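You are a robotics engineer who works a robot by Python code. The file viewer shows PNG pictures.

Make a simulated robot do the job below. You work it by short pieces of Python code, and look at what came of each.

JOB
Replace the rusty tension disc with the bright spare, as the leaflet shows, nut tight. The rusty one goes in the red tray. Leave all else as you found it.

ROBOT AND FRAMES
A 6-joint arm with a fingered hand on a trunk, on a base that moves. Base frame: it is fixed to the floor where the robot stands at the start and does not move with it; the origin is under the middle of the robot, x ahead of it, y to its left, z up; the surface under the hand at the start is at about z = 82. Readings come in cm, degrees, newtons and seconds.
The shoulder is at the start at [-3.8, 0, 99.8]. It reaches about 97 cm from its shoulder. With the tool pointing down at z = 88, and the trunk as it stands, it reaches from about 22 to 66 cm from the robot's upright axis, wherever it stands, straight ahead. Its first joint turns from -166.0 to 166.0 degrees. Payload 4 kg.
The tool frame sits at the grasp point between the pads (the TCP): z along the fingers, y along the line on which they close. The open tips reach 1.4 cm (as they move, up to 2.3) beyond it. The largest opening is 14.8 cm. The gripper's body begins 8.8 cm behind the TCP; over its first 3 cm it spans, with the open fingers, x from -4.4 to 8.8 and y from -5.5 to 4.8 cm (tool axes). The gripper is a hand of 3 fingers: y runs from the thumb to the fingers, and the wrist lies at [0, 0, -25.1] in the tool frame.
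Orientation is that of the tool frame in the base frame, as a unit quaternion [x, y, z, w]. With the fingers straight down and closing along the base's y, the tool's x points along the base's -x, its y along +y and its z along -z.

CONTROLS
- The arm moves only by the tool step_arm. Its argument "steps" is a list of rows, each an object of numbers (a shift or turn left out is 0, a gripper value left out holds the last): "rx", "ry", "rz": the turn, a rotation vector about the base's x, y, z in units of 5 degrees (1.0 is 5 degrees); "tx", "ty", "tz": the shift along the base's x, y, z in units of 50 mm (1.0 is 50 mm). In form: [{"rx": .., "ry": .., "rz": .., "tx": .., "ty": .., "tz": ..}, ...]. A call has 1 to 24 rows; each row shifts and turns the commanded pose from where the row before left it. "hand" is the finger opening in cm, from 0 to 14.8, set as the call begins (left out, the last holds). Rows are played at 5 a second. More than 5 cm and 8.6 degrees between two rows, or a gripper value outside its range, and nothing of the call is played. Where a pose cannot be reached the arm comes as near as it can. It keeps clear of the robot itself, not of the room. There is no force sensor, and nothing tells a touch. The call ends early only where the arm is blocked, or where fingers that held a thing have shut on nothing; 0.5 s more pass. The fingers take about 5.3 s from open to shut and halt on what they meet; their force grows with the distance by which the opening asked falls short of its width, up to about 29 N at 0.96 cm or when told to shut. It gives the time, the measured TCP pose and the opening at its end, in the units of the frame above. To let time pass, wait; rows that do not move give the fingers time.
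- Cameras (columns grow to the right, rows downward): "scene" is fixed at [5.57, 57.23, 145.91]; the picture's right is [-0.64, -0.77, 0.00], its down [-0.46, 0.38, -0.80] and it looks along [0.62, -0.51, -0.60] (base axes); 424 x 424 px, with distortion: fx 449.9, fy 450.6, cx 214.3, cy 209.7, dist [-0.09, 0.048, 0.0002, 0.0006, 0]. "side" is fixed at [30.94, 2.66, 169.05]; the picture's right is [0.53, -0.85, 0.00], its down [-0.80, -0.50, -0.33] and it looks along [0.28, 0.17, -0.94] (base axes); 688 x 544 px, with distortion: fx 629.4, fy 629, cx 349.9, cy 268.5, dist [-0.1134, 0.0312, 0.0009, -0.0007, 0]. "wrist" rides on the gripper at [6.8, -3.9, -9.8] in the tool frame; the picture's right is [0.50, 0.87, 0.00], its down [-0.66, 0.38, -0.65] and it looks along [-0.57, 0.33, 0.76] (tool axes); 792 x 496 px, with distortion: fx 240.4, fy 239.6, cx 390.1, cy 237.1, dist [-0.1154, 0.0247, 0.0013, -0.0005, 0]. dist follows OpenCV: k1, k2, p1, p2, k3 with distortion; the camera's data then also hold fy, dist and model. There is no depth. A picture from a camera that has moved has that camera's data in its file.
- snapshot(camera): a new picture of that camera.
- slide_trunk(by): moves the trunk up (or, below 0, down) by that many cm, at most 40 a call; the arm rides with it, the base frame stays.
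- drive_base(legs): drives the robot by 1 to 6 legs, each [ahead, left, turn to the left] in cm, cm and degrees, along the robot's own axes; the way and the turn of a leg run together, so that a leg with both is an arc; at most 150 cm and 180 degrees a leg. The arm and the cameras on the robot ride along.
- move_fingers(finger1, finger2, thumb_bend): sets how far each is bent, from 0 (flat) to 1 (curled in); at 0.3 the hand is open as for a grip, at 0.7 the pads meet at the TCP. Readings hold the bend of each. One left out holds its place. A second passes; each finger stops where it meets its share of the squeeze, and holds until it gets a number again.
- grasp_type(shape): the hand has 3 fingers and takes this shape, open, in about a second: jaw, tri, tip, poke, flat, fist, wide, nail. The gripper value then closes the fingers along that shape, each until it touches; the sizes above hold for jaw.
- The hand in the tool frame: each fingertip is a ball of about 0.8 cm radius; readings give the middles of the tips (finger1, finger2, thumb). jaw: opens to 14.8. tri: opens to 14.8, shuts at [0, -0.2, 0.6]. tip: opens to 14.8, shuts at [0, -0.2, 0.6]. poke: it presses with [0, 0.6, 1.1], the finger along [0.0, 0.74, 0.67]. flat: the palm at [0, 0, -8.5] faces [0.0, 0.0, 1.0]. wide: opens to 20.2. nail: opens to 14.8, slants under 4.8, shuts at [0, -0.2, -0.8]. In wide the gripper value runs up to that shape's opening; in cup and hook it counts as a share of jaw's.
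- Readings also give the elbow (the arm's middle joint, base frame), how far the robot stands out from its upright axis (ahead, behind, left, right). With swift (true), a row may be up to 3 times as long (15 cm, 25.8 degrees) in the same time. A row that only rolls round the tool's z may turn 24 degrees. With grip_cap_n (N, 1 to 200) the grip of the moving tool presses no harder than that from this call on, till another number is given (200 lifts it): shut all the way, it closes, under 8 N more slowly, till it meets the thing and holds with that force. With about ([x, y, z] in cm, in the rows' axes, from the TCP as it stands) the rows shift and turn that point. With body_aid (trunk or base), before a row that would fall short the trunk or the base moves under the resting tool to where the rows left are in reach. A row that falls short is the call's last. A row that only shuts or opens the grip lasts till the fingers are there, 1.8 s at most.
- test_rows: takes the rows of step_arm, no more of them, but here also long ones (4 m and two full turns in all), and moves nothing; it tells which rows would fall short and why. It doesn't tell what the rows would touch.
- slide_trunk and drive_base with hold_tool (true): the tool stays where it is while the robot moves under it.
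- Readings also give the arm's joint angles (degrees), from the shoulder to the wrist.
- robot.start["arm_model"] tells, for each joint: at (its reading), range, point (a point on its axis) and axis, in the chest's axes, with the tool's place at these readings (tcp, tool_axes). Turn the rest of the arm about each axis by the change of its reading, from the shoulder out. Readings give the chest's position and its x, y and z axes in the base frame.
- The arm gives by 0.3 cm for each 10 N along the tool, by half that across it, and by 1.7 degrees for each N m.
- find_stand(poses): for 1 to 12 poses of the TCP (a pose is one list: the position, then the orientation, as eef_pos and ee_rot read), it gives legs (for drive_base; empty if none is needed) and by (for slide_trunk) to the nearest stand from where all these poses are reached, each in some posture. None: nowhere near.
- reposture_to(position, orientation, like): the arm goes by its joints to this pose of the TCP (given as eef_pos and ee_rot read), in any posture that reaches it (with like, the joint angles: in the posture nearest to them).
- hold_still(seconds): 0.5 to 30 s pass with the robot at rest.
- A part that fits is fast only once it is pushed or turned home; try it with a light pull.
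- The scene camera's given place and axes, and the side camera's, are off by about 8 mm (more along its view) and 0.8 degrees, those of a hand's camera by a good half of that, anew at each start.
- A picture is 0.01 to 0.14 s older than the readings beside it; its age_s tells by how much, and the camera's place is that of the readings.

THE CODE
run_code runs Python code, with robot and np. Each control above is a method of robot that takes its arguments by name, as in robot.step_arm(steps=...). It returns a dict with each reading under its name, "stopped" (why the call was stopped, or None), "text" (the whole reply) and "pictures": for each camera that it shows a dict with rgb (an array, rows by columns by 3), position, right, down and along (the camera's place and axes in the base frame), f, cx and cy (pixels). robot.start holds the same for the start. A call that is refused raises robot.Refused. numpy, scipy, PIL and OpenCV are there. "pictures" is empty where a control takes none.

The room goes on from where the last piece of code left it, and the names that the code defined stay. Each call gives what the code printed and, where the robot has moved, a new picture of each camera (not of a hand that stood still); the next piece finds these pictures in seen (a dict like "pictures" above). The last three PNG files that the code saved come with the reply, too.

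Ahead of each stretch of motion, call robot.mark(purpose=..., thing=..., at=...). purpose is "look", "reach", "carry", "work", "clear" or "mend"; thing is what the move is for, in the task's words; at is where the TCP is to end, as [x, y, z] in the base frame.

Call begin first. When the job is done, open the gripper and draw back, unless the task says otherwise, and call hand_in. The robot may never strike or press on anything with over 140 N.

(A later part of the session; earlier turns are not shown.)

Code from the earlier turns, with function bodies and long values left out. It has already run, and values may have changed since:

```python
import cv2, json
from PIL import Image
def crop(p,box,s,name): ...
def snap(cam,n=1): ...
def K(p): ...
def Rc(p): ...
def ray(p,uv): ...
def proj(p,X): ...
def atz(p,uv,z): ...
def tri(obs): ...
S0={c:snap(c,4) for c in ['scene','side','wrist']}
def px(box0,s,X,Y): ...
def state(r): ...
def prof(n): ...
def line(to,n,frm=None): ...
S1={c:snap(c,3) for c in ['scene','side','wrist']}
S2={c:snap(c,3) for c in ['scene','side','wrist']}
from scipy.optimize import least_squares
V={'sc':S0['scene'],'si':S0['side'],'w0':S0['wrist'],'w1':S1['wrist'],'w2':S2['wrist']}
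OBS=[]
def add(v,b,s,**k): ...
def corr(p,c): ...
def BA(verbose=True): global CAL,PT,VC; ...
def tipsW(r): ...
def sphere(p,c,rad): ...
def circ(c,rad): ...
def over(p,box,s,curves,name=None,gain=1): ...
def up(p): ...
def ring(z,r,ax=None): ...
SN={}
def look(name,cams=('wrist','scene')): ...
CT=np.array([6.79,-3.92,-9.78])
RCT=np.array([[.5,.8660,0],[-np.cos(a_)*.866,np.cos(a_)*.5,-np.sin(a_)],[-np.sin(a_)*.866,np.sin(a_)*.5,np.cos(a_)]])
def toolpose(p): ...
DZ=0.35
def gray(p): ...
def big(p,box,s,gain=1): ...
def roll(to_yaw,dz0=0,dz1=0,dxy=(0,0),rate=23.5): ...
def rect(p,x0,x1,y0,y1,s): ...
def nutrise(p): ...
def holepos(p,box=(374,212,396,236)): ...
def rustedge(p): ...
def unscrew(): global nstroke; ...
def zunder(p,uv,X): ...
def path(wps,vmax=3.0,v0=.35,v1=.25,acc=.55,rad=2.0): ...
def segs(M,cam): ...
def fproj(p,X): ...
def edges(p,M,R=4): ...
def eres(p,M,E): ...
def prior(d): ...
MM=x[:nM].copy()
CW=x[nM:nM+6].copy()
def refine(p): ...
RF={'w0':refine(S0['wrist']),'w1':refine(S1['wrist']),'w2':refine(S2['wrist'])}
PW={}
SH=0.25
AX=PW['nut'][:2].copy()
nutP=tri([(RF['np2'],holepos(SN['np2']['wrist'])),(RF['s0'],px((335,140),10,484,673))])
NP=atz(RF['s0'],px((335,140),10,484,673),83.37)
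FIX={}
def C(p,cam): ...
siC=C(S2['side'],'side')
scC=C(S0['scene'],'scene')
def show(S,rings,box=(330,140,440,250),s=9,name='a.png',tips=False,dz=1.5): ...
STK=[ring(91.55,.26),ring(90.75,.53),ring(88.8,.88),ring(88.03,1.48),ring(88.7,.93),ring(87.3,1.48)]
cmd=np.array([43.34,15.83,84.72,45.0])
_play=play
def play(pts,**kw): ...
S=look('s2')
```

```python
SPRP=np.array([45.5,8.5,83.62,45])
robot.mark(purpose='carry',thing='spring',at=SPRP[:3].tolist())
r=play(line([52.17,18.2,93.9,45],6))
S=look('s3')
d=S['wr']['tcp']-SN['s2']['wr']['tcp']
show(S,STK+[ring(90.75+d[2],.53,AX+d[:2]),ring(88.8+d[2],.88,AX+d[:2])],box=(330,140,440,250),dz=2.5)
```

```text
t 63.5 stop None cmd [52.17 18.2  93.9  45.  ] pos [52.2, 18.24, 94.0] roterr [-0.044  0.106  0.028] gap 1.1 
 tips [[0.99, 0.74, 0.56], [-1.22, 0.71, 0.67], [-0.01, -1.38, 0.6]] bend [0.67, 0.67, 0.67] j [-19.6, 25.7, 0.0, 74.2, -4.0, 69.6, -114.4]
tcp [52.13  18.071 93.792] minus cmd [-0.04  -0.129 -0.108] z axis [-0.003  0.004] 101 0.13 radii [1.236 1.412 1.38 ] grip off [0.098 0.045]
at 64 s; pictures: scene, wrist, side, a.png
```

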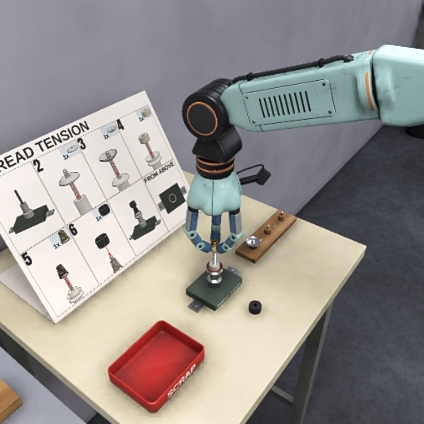

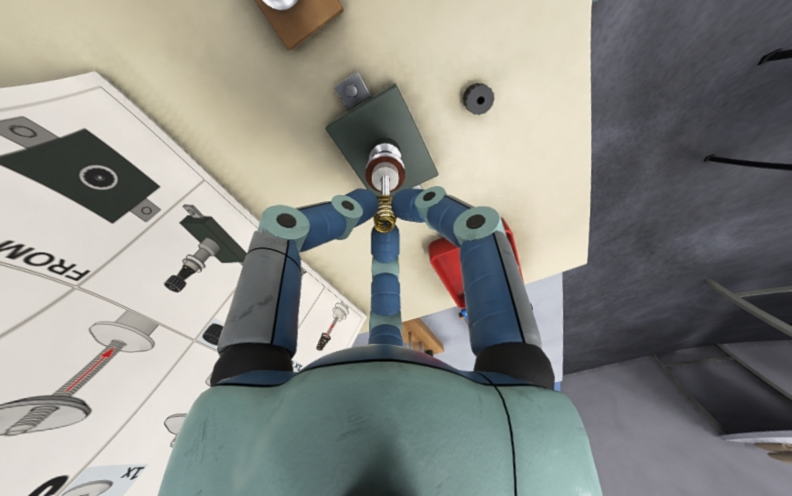

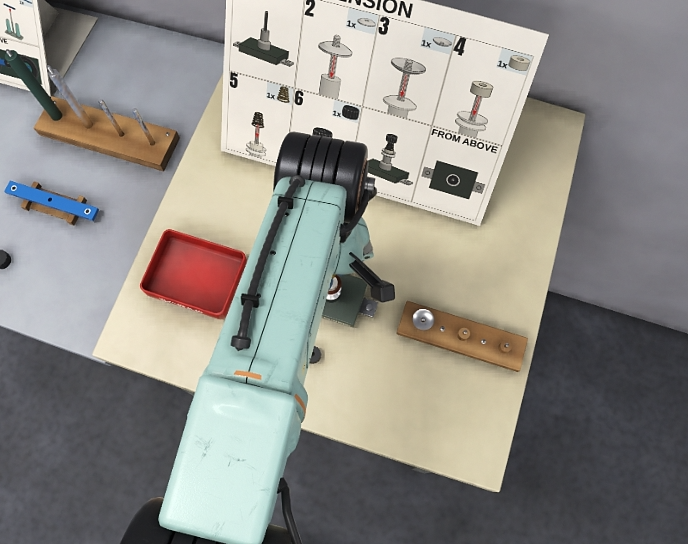

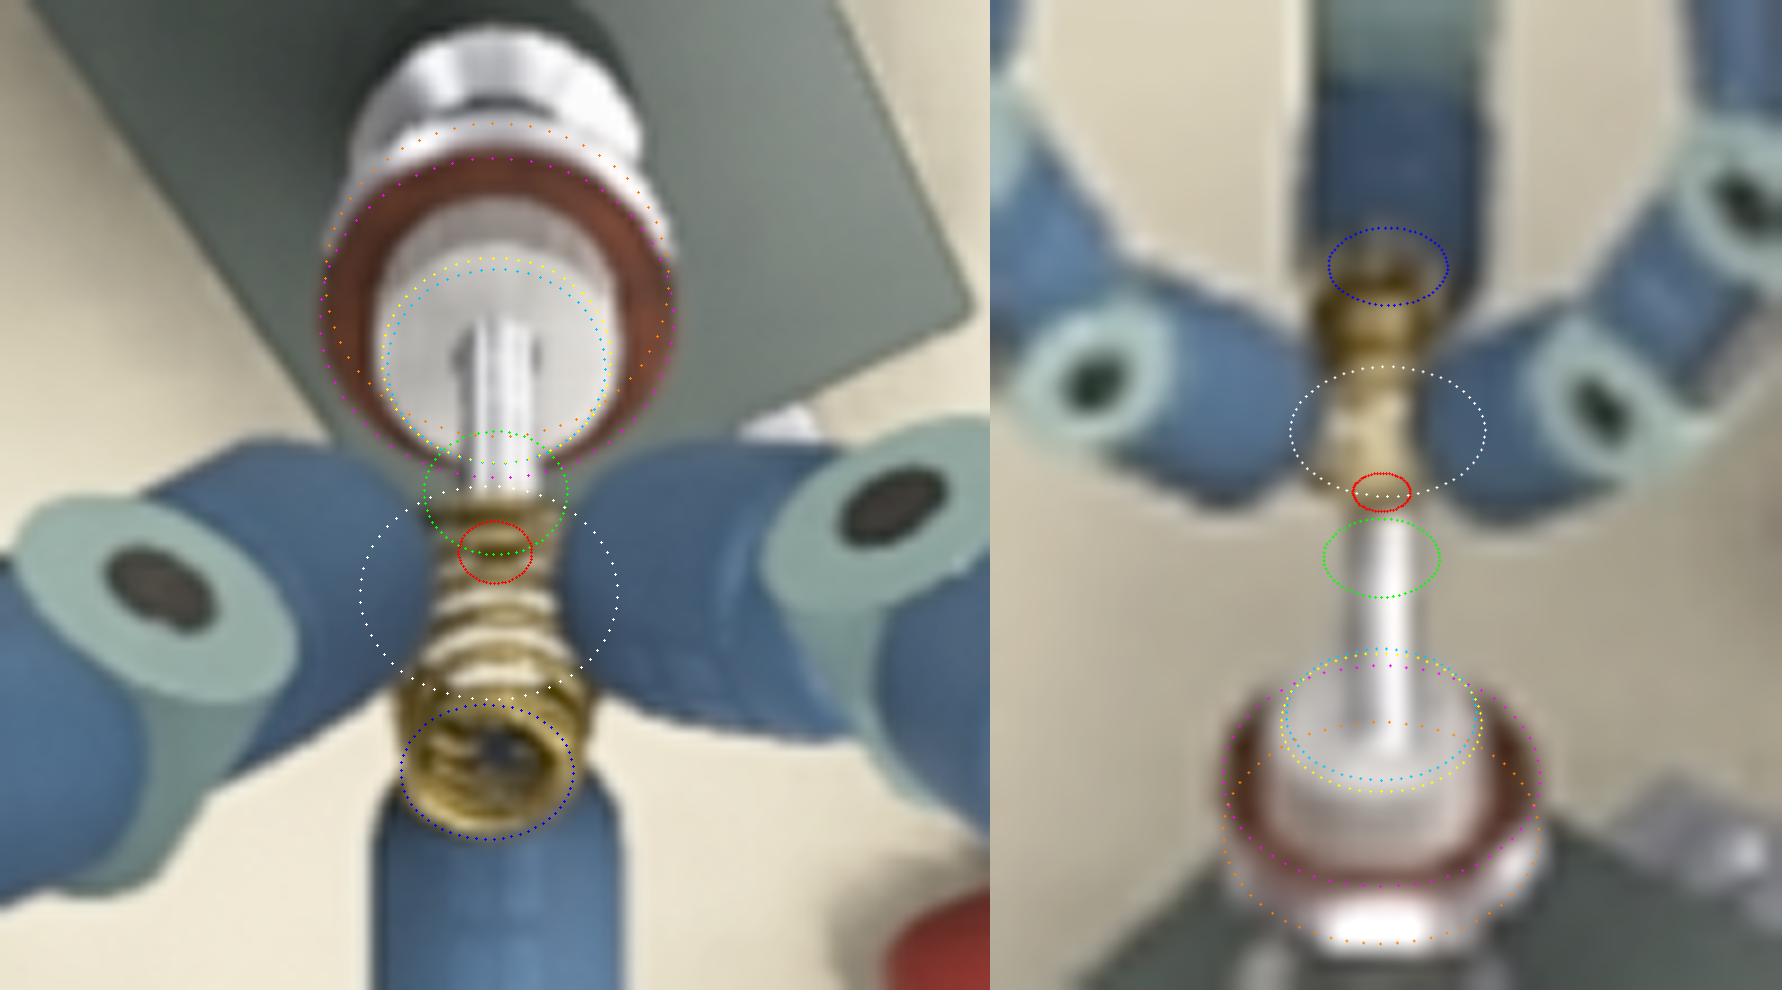

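```python
r=play(path([[51.5,17.2,94.8,45],[45.5,8.5,92,45],SPRP],v0=.6))
S=look('sp')
d=S['wr']['tcp']-SN['s2']['wr']['tcp']
show(S,[ring(90.75+d[2],.53,AX+d[:2]),ring(88.8+d[2],.88,AX+d[:2])],box=(330,160,440,270),name='b.png')
```

```text
t 66.2 stop None cmd [45.5   8.5  83.62 45.  ] pos [45.47, 8.58, 83.51] roterr [0.018 0.256 0.028] gap 1.09 
 tips [[1.14, 0.52, 0.65], [-1.22, 0.71, 0.67], [-0.05, -1.32, 0.63]] bend [0.67, 0.67, 0.67] j [-10.4, 19.8, 0.0, 103.0, -2.7, 46.3, -122.9]
tcp [45.417  8.503 83.656] minus cmd [-0.083  0.003  0.036] z axis [-0.005  0.   ] 96 0.09 radii [1.253 1.412 1.321] grip off [0.059 0.07 ]
at 66 s; pictures: scene, wrist, side, b.png
```

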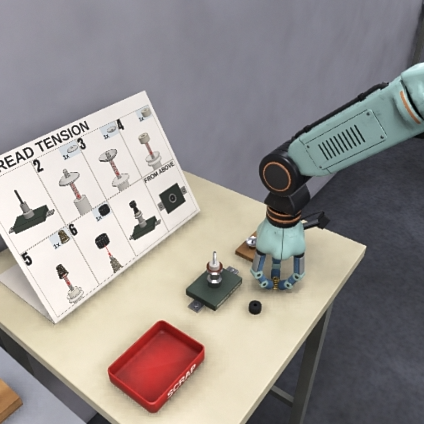

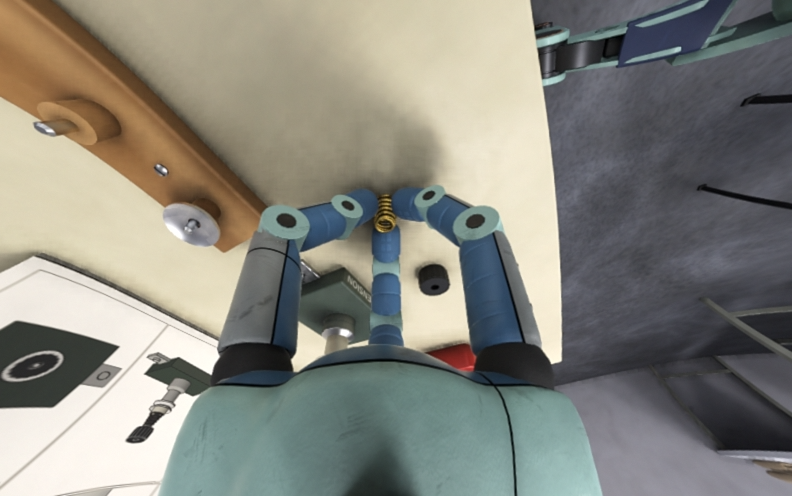

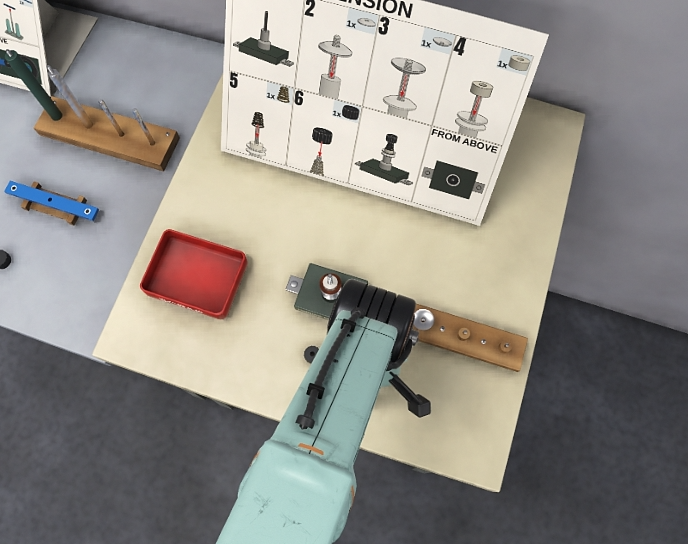

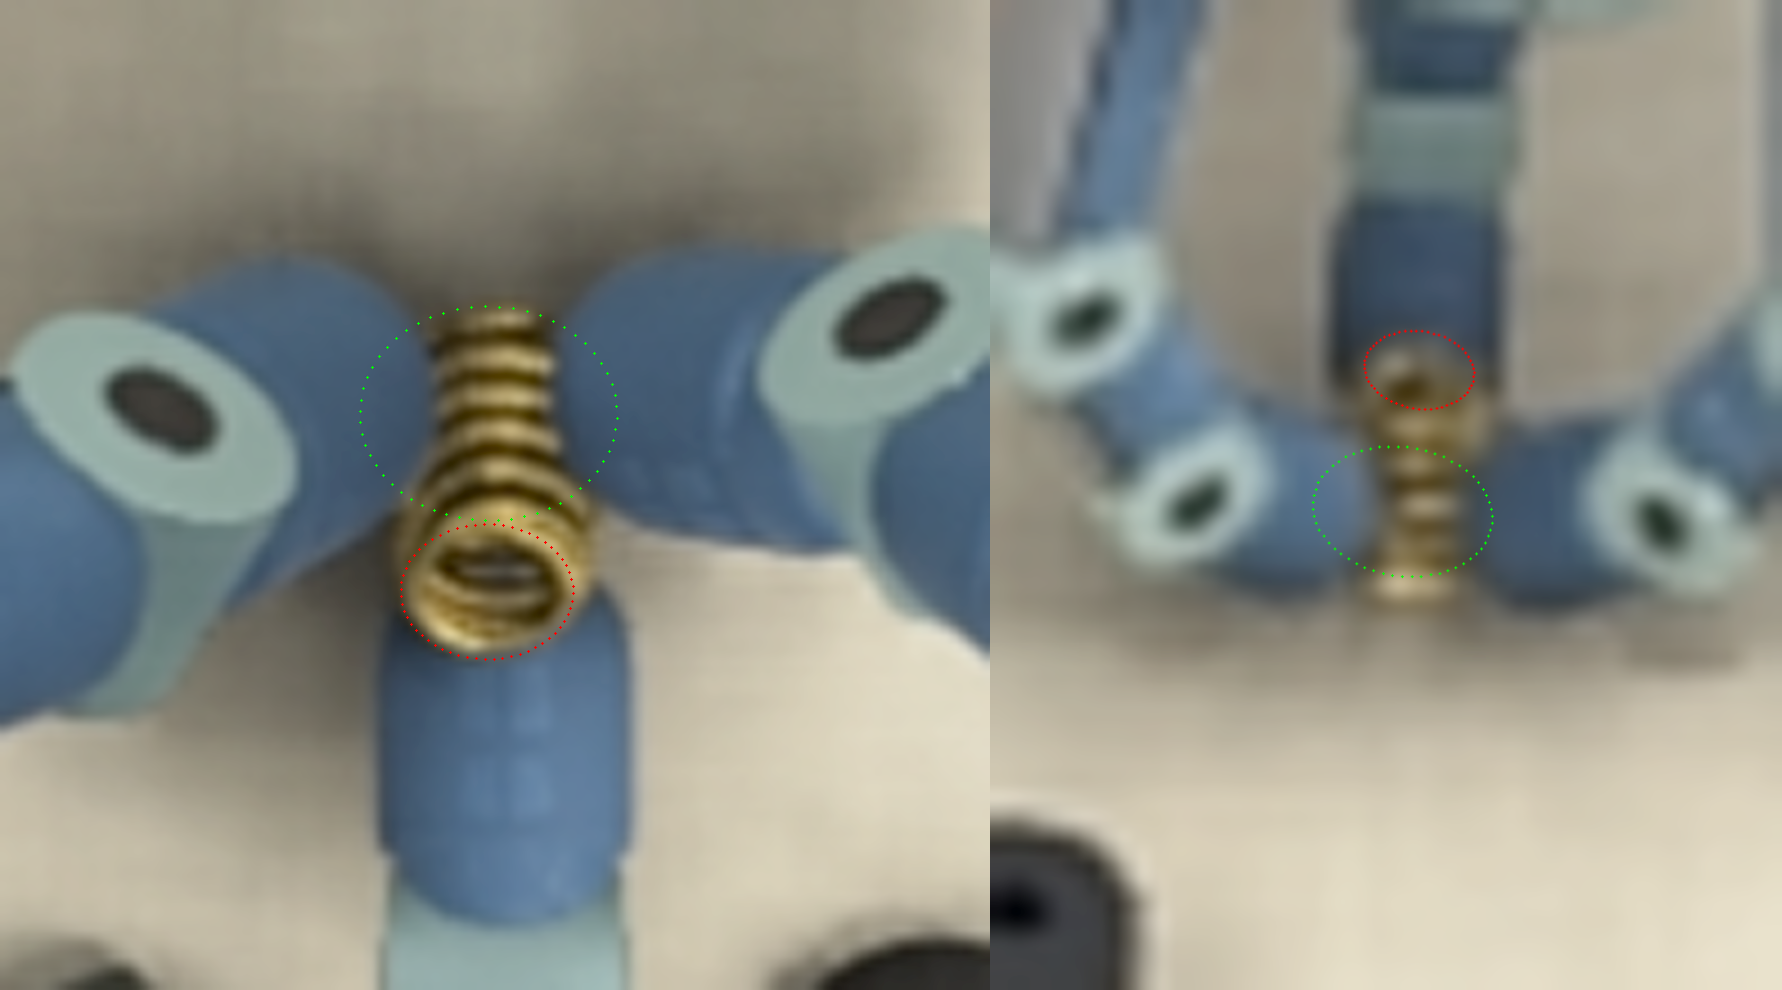

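```python
robot.mark(purpose='clear',thing='spring',at=SPRP[:3].tolist())
r=play([cmd.copy()],hand=3.2)
S=look('sp2')
show(S,[ring(90.75+d[2],.53,AX+d[:2]),ring(88.8+d[2],.88,AX+d[:2])],box=(330,160,440,270),name='a.png')
# camera in the tool frame
TC=corr(dict(S['wrist'],position=CT,right=RCT[0],down=RCT[1],along=RCT[2]),CW)
def dot(p,u,v,R=9):
    for i in range(3):
        x0,y0=int(u-R),int(v-R); im=p['rgb'][y0:y0+2*R+1,x0:x0+2*R+1].astype(float); g=im[...,1]
        m=((g<90)&(im[...,2]<im[...,0]+10)).astype(np.uint8); n,lab,st,ce=cv2.connectedComponentsWithStats(m); k=1+st[1:,4].argmax(); u,v=ce[k]+[x0,y0]
    return u,v
DD=[(S0['wrist'],(536,157),(229,157),8.2),(S1['wrist'],(501,170),(281,179),5.27),(S2['wrist'],(461,183),(318,193),3.02),(SN['n0']['wrist'],(450,186),(329,198),2.42),(SN['s1']['wrist'],(444,190),(335,199),2.08)]
for w in (.8,.85,.9,.95):
    J=[]
    for p,a,b,rt in DD:
        o_=[]
        for uv,rd,nn in ((dot(p,*a),np.array([.866,.5,0]),np.array([.5,-.866,0])),(dot(p,*b),np.array([0,-1.,0]),np.array([1.,0,0]))):
            o,dd=ray(TC,uv); X=o+dd*(w-o@nn)/(dd@nn); o_.append([X@rd,X[2]])
        J.append([*np.mean(o_,0),rt])
    J=np.array(J); s=least_squares(lambda q:np.hypot(J[:,0]-J[:,2],J[:,1]-q[0])-q[1],[.6,1.3]); print(w,J[:,:2].ravel(),'tip z, L',s.x,s.fun)
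for k,uw,us in (('s1',(444,190),(228.5,265)),):
    S_=SN[k]; t=S_['wr']['tcp']; u,v=proj(S_['sc'],t-[0,0,1.5])[0].astype(int)
    X,e=tri([(S_['wr'],dot(S_['wrist'],*uw)),(S_['sc'],px((u-20,v-25),19.8,1688-990,533))])
crop(S['wrist'],(20,85,240,260),6,'b.png')
```

```text
t 67.4 stop None cmd [45.5   8.5  83.62 45.  ] pos [45.37, 8.52, 83.61] roterr [0.018 0.256 0.028] gap 3.3 
 tips [[2.23, 1.19, 0.57], [-2.15, 1.16, 0.59], [-0.03, -2.37, 0.59]] bend [0.61, 0.61, 0.61] j [-10.4, 19.8, 0.0, 103.1, -2.8, 46.1, -122.9]
tcp [45.419  8.533 83.512] minus cmd [-0.081  0.033 -0.108] z axis [-0.005 -0.   ] 87 0.07 radii [2.528 2.443 2.37 ] grip off [-0.089  0.02 ]
0.8 [ 7.772 -1.601  5.952 -1.466  4.223 -1.243  3.71  -1.15   3.409 -1.127] tip z, L [0.41 2.03] [ 0.026 -0.034  0.014 -0.007  0.002]
0.85 [ 7.743 -1.674  5.938 -1.54   4.222 -1.319  3.713 -1.227  3.414 -1.204] tip z, L [0.357 2.05 ] [ 0.031 -0.04   0.012 -0.006  0.003]
0.9 [ 7.714 -1.747  5.923 -1.614  4.222 -1.395  3.716 -1.303  3.42  -1.281] tip z, L [0.304 2.071] [ 0.037 -0.045  0.01  -0.006  0.004]
0.95 [ 7.685 -1.82   5.909 -1.688  4.221 -1.471  3.719 -1.38   3.425 -1.358] tip z, L [0.252 2.092] [ 0.043 -0.05   0.007 -0.007  0.006]
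at 67 s; pictures: scene, wrist, side, a.png, b.png
```

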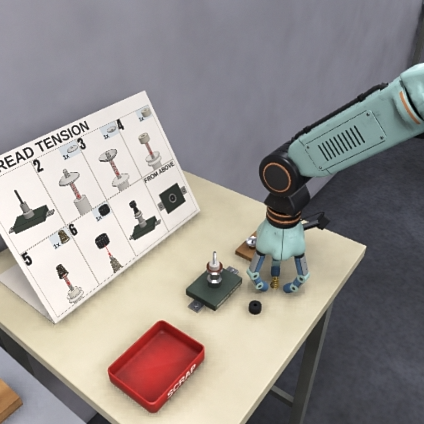

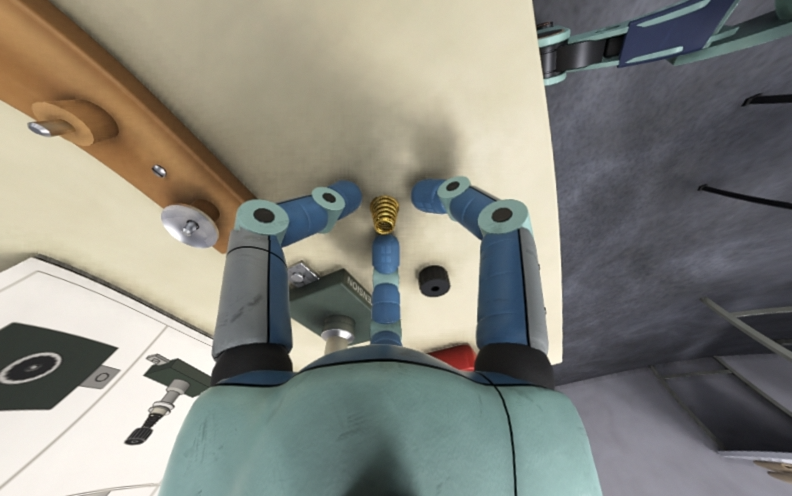

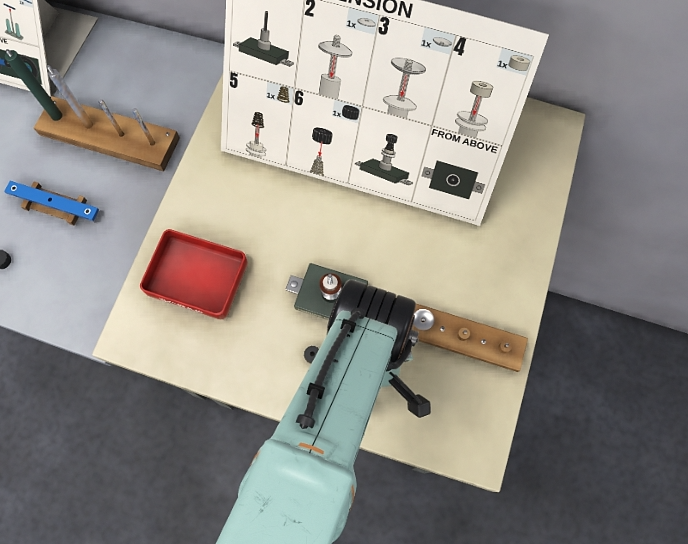

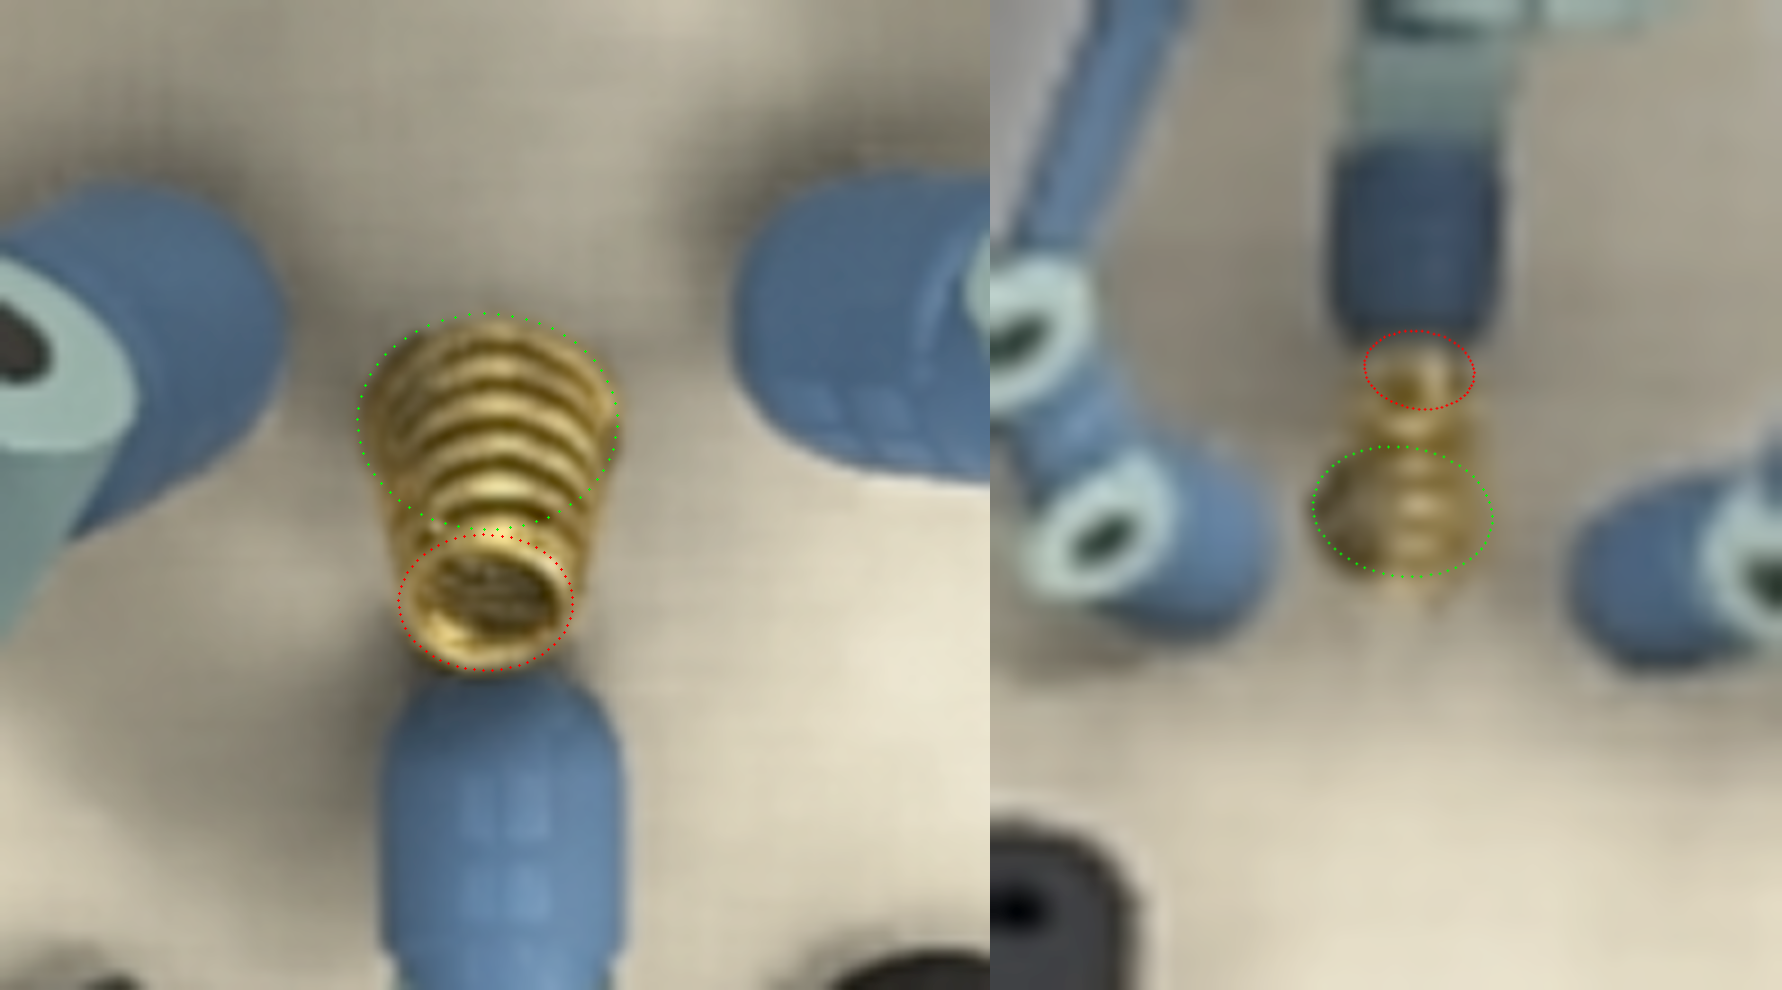

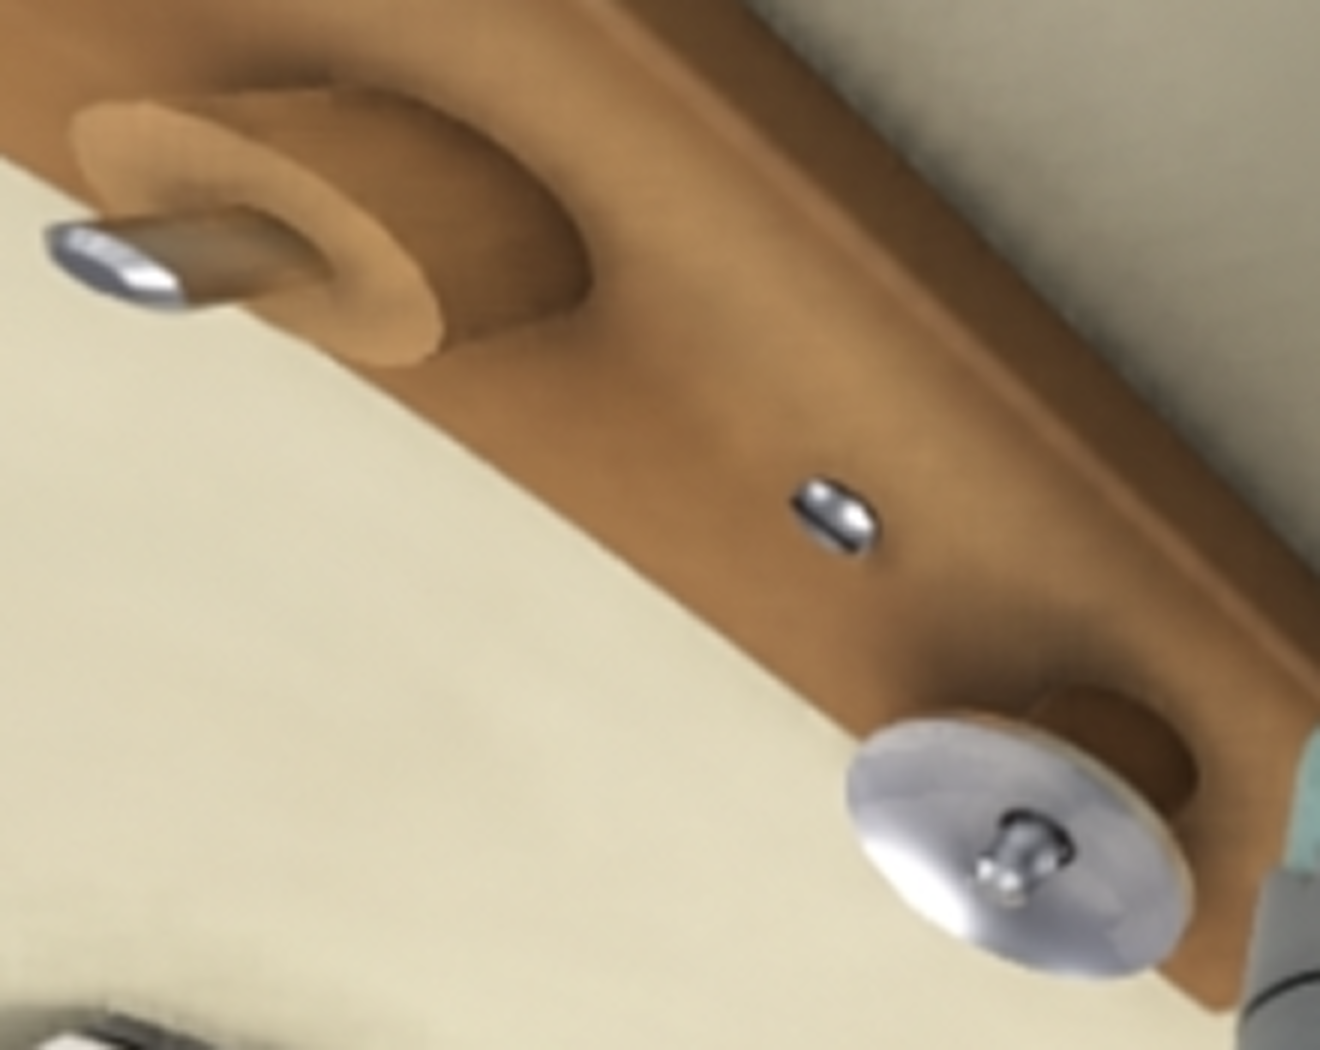

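```python
def sdot(p,uv):
    u,v=uv
    for i in range(3):
        x0,y0=int(round(u))-2,int(round(v))-2; g=gray(p)[y0:y0+5,x0:x0+5]; w=np.clip((g.min()+np.percentile(g,80))/2+15-g,0,None); ys,xs=np.mgrid[y0:y0+5,x0:x0+5]; u,v=(w*xs).sum()/w.sum(),(w*ys).sum()/w.sum()
    return u,v
rd1,n1_=np.array([.866,.5,0]),np.array([.5,-.866,0])
for k,uw,XY,sc_ in (('s1',(444,190),(698,533),19.8),('s2',(428,196),(623,505),19.8),('s3',(428,196),(615,410),19.8),('sp',(428,196),(670,522),19.8),('np2',(450,186),(790,630),20.8)):
    S_=SN[k]; t,Rt=S_['wr']['tcp'],S_['wr']['Rt']; u,v=proj(S_['sc'],t-[0,0,2.5 if k=='s3' else 1.5])[0].astype(int)
    us=sdot(S_['scene'],px((u-20,v-25),sc_,*XY)); uw=dot(S_['wrist'],*uw)
    f=lambda q:np.r_[fproj(TC,np.array([q[0]*rd1+q[2]*n1_+[0,0,q[1]]]))[0]-uw,fproj(S_['sc'],np.array([t+Rt.apply(q[0]*rd1-q[2]*n1_+[0,0,q[1]])]))[0]-us]
    s=least_squares(f,[3,-1,.85]); print(k,s.x,s.fun,S_['r']['fingertips'][0])
def fitcirc(obs,q0,fix=None):
    # obs: (camera, pixel) on a level circle; q = x,y,z,r
    q0=np.array(q0,float); fr=[i for i in range(4) if not fix or i not in fix]
    def f(a):
        q=q0.copy(); q[fr]=a
        return [np.linalg.norm(atz(p,uv,q[2])[:2]-q[:2])-q[3] for p,uv in obs]
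    s=least_squares(f,q0[fr],loss='soft_l1',f_scale=.03); q=q0.copy(); q[fr]=s.x; return q,round(float(np.sqrt(np.mean(s.fun**2))),3)
def pts(p,b,s,l): return [(p,px(b,s,*a)) for a in l]
p=SN['sp2']['wr']
ped=pts(p,(20,85),6,[(68,130),(120,101),(200,122),(300,172),(400,255),(443,325),(400,366),(320,347),(90,190)])+pts(RF['w2'],(460,0),8,[(1047,50),(1060,95),(1100,116),(1160,92),(1058,5)])+pts(RF['w0'],(255,140),9,[(602,440),(655,397),(714,450),(690,490)])
print('ped2',fitcirc(ped,[56.9,-.68,84.3,.9]))
print('pin2',tri([(p,px((20,85),6,105,270))]+[(RF[o[0]] if o[0][0]=='w' else {'sc':scC,'si':siC}[o[0]],o[2]) for o in OBS if o[1]=='peg2']))
print('pin1',tri([(p,px((20,85),6,1002,885))]+[(RF[o[0]] if o[0][0]=='w' else {'sc':scC,'si':siC}[o[0]],o[2]) for o in OBS if o[1]=='peg1']))
sp=pts(p,(20,85),6,[(846,790),(880,730),(950,717),(1060,750),(1150,825),(1188,900),(1150,968),(1080,980),(980,950),(890,880)])+pts(RF['w3'],(470,0),8,[(700,172),(800,220),(837,330),(800,460),(700,580),(580,626),(480,580),(457,470),(490,330),(590,215)])+pts(RF['w1'],(360,150),8,[(307,362),(412,274),(516,355),(412,451)])
print('spare',fitcirc(sp,[55.5,5.1,84.7,1.5]))
p=SN['s3']['wr']
print('spacer top',fitcirc(pts(p,(330,140),9,[(374,350),(410,272),(497,243),(590,277),(622,355),(590,430),(410,432)]),[*AX,88.6,1],fix=[0,1]))
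print('rust',fitcirc(pts(p,(330,140),9,[(321,305),(370,195),(497,147),(625,195),(676,310),(630,425),(372,425)]),[*AX,88,1.5],fix=[0,1]))
Image.fromarray(np.hstack([over(S['sc'],(198,243,232,290),22,[ring(91.45,.25),ring(88.62,1),ring(87.95,1.5),ring(87.2,1.5)]),over(S['sc'],(198,243,232,290),22,[])])).save('c.png')
```

```text
s1 [ 3.689 -0.895  0.828] [-0.129 -0.117  0.505 -0.399] [1.78, 1.14, 0.61]
s2 [ 2.878 -0.829  0.83 ] [-0.088 -0.069  0.336 -0.228] [1.13, 0.6, 0.56]
s3 [ 2.902 -0.865  0.819] [-0.201 -0.143  0.747 -0.458] [0.99, 0.74, 0.56]
sp [ 2.871 -0.457  0.61 ] [-0.046 -0.016  0.176 -0.052] [1.14, 0.52, 0.65]
np2 [ 3.896 -0.59   0.616] [-0.144 -0.136  0.553 -0.457] [2.05, 1.12, 0.51]
ped2 (array([56.889, -0.598, 84.422,  0.786]), 0.031)
pin2 (array([56.868, -0.645, 85.17 ]), [0.0871703300524431, 0.04067371951514886, 0.05330422196528824, 0.04198796685688204, 0.03861096234336998])
pin1 (array([55.431,  5.161, 85.073]), [0.13648608671164242, 0.061059909840899707, 0.08734567080898742, 0.03732955979040692, 0.05025474409094356, 0.08690175728744026])
spare (array([55.477,  5.177, 84.842,  1.523]), 0.041)
spacer top (array([52.193, 18.201, 88.6  ,  1.019]), 0.014)
rust (array([52.193, 18.201, 87.894,  1.512]), 0.021)
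at 67 s; pictures: c.png
```

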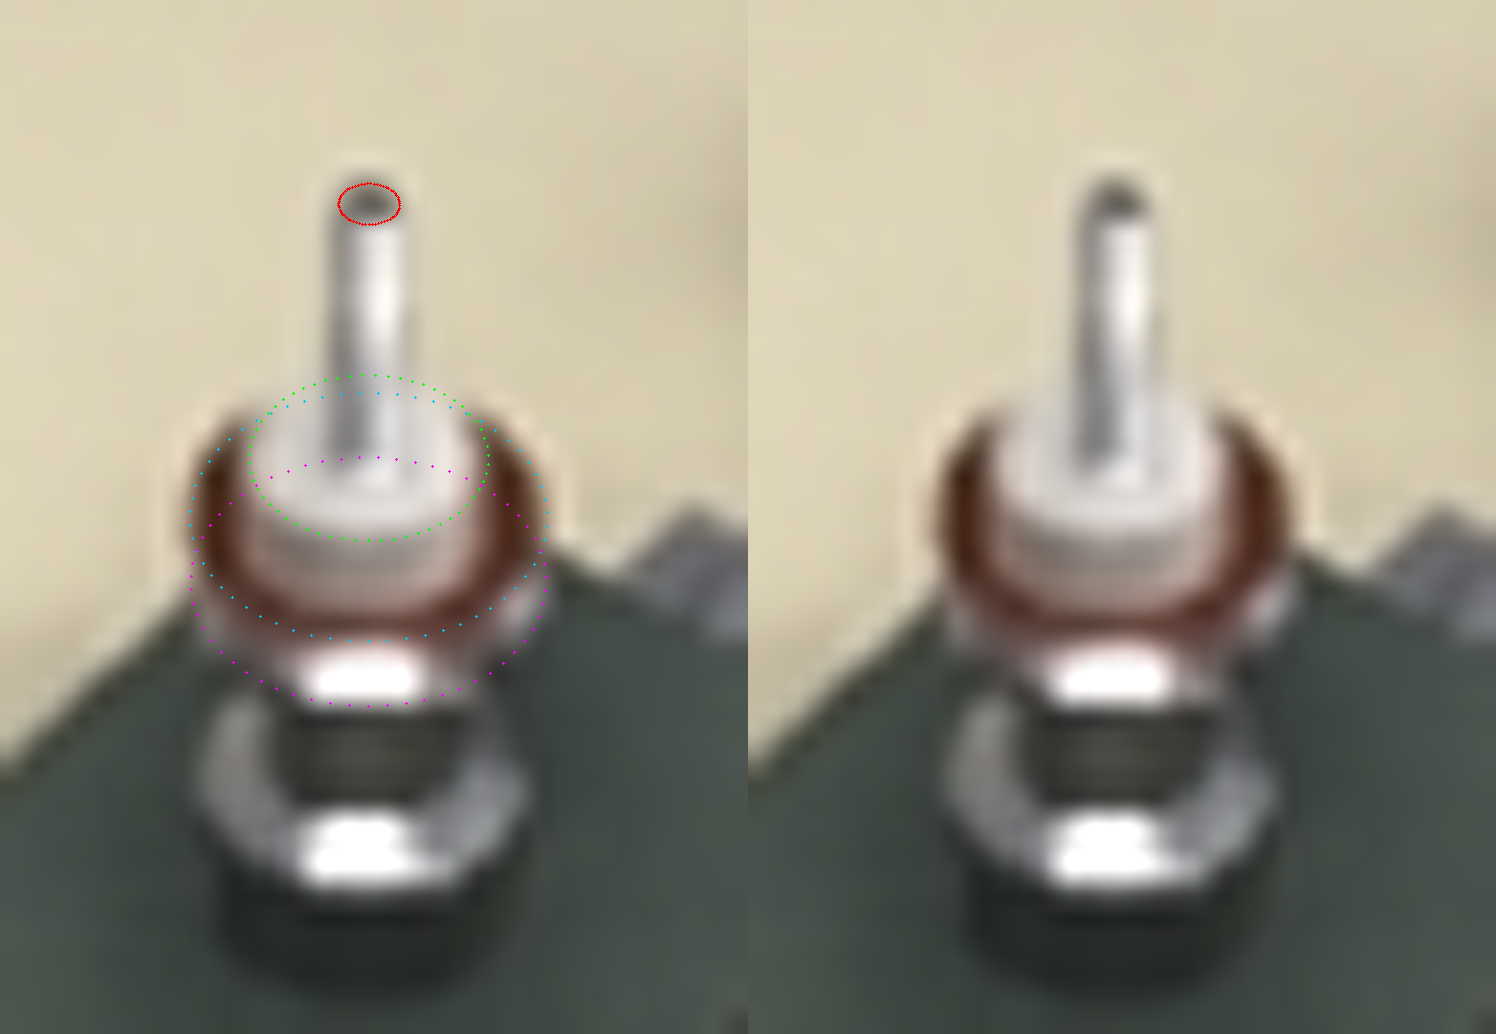

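```python
DD2=DD+[(SN['s2']['wrist'],(428,196),(348,205),1.34)]
for w in (.75,.83,.9):
  for fi,(rd,nn) in enumerate(((rd1,n1_),(np.array([0,-1.,0]),np.array([1.,0,0])))):
    J=[]
    for row in DD2:
        o,dd=ray(TC,dot(row[0],*row[1+fi])); X=o+dd*(w-o@nn)/(dd@nn); J.append([X@rd,X[2],row[3]])
    J=np.array(J); s=least_squares(lambda q:np.hypot(J[:,0]-J[:,2],J[:,1]-q[0])-q[1],[.6,1.3]); print(w,fi,J[:,:2].ravel(),'tip z, L',s.x,s.fun)
```

```text
0.75 0 [ 7.795 -1.451  6.327 -1.218  4.521 -0.918  3.999 -0.8    3.686 -0.785
  2.864 -0.709] tip z, L [0.568 2.071] [-0.011  0.005  0.041  0.018  0.029 -0.082]
0.75 1 [ 7.807 -1.605  5.607 -1.565  3.927 -1.415  3.413 -1.347  3.12  -1.316
  2.46  -1.263] tip z, L [0.329 1.95 ] [ 0.023 -0.027  0.016 -0.003 -0.004 -0.004]
0.83 0 [ 7.749 -1.57   6.3   -1.34   4.517 -1.043  4.002 -0.927  3.692 -0.912
  2.881 -0.837] tip z, L [0.477 2.098] [-0.002 -0.009  0.036  0.017  0.03  -0.072]
0.83 1 [ 7.759 -1.72   5.587 -1.681  3.929 -1.533  3.421 -1.465  3.132 -1.435
  2.48  -1.382] tip z, L [0.274 2.011] [ 0.03  -0.031  0.011 -0.005 -0.005 -0.001]
0.9 0 [ 7.709 -1.674  6.277 -1.447  4.513 -1.153  4.004 -1.038  3.698 -1.023
  2.896 -0.95 ] tip z, L [0.398 2.122] [ 0.007 -0.021  0.031  0.016  0.031 -0.064]
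0.9 1 [ 7.718 -1.821  5.57  -1.782  3.93  -1.636  3.428 -1.569  3.141 -1.539
  2.497 -1.487] tip z, L [0.229 2.067] [ 0.038 -0.035  0.007 -0.007 -0.006  0.002]
at 67 s; pictures: none, as the robot has not moved
```

```python
robot.mark(purpose='reach',thing='spacer',at=[52.19,18.2,89.25])
r=play(path([[45.5,8.5,93.5,45],[52.25,18.27,96.3,45],[52.25,18.27,89.2,45]],v1=.3),hand=2.8)
S=look('w_0')
STK=[ring(91.45,.25),ring(88.6,1.02),ring(87.9,1.51),ring(87.18,1.51)]
show(S,STK,box=(330,160,440,270),tips=True)
```

```text
t 70.7 stop None cmd [52.25 18.27 89.2  45.  ] pos [52.33, 18.3, 89.16] roterr [0.018 0.256 0.028] gap 2.9 
 tips [[1.89, 1.08, 0.51], [-1.86, 1.12, 0.58], [0.05, -2.18, 0.61]] bend [0.63, 0.63, 0.62] j [-19.3, 28.3, 0.0, 77.8, -4.1, 63.4, -114.2]
tcp [52.25  18.064 89.178] minus cmd [ 0.    -0.206 -0.022] z axis [-0.003  0.003] 70 0.09 radii [2.177 2.171 2.181] grip off [ 0.001 -0.005]
at 71 s; pictures: scene, wrist, side, a.png
```

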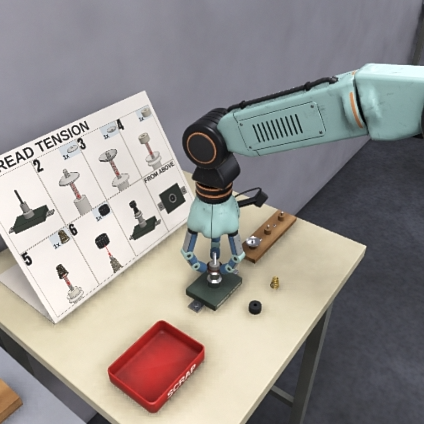

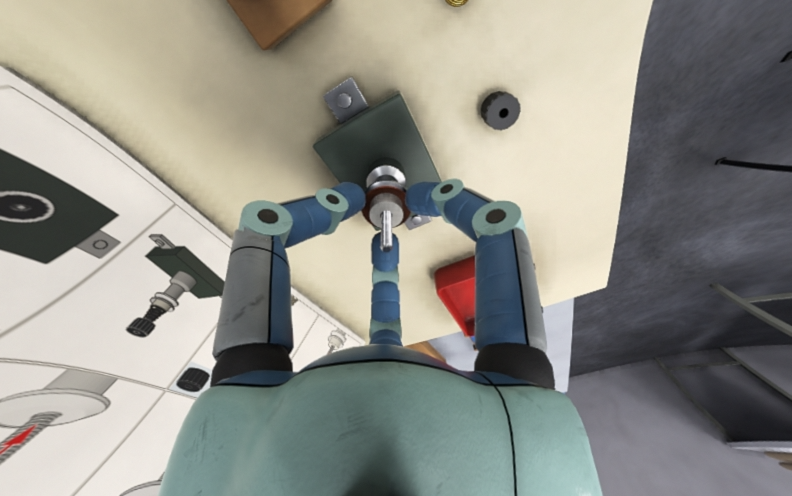

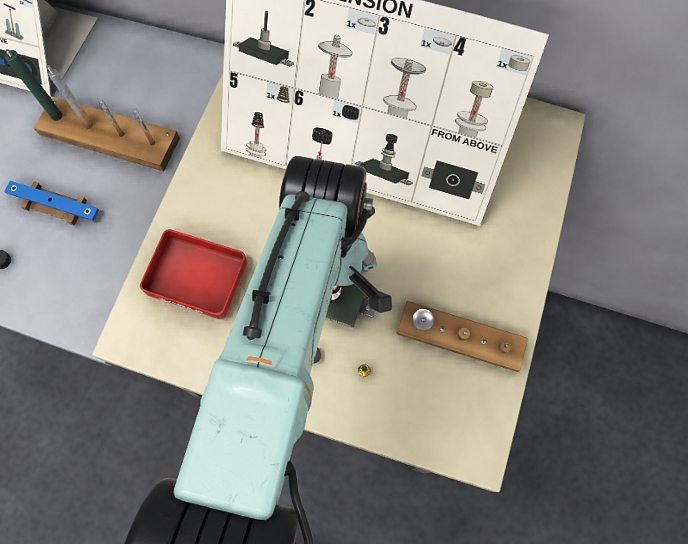

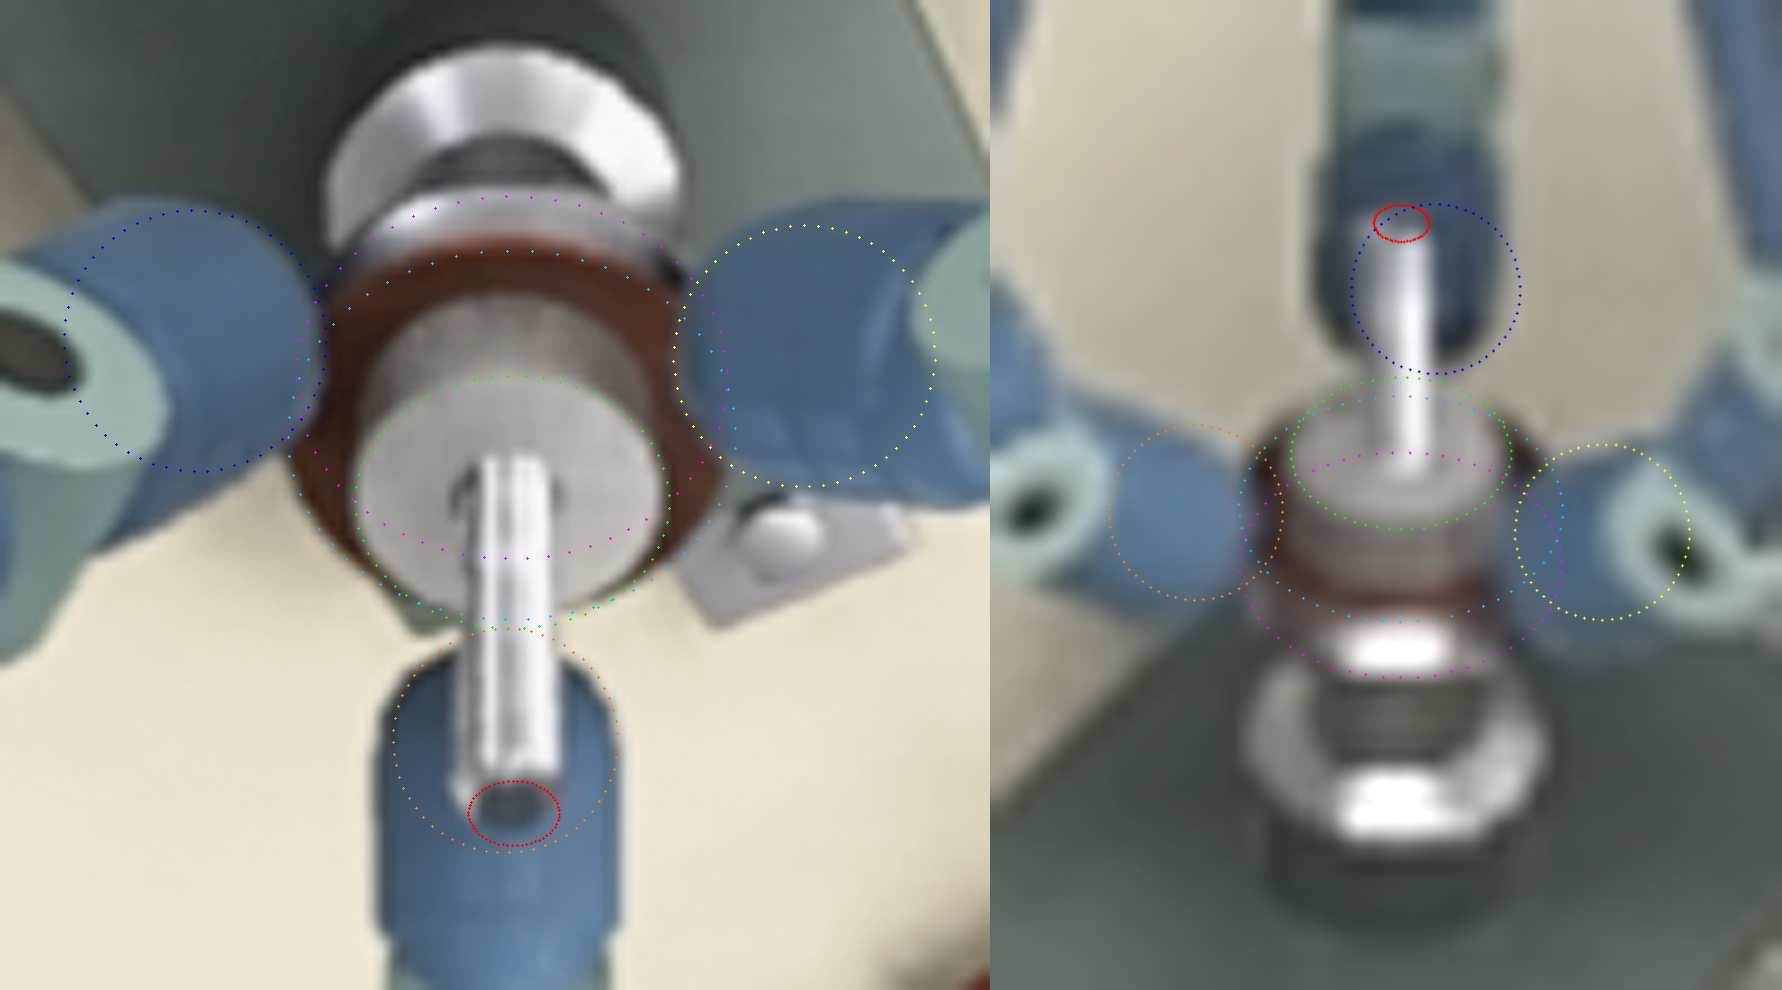

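```python
r=play([cmd.copy()],hand=0,grip_cap_n=8)
S=look('w_1')
show(S,STK,box=(330,160,440,270))
```

```text
t 71.8 stop None cmd [52.25 18.27 89.2  45.  ] pos [52.29, 18.24, 89.32] roterr [-0.044  0.106  0.028] gap 2.12 
 tips [[1.5, 0.77, 0.56], [-1.38, 0.65, 0.6], [0.03, -1.51, 0.39]] bend [0.66, 0.66, 0.65] j [-19.4, 28.2, 0.0, 77.8, -4.1, 63.5, -114.2]
tcp [52.17  18.295 89.253] minus cmd [-0.08   0.025  0.053] z axis [-0.001  0.001] 76 0.08 radii [1.686 1.525 1.51 ] grip off [-0.111 -0.021]
at 72 s; pictures: scene, wrist, side, a.png
```

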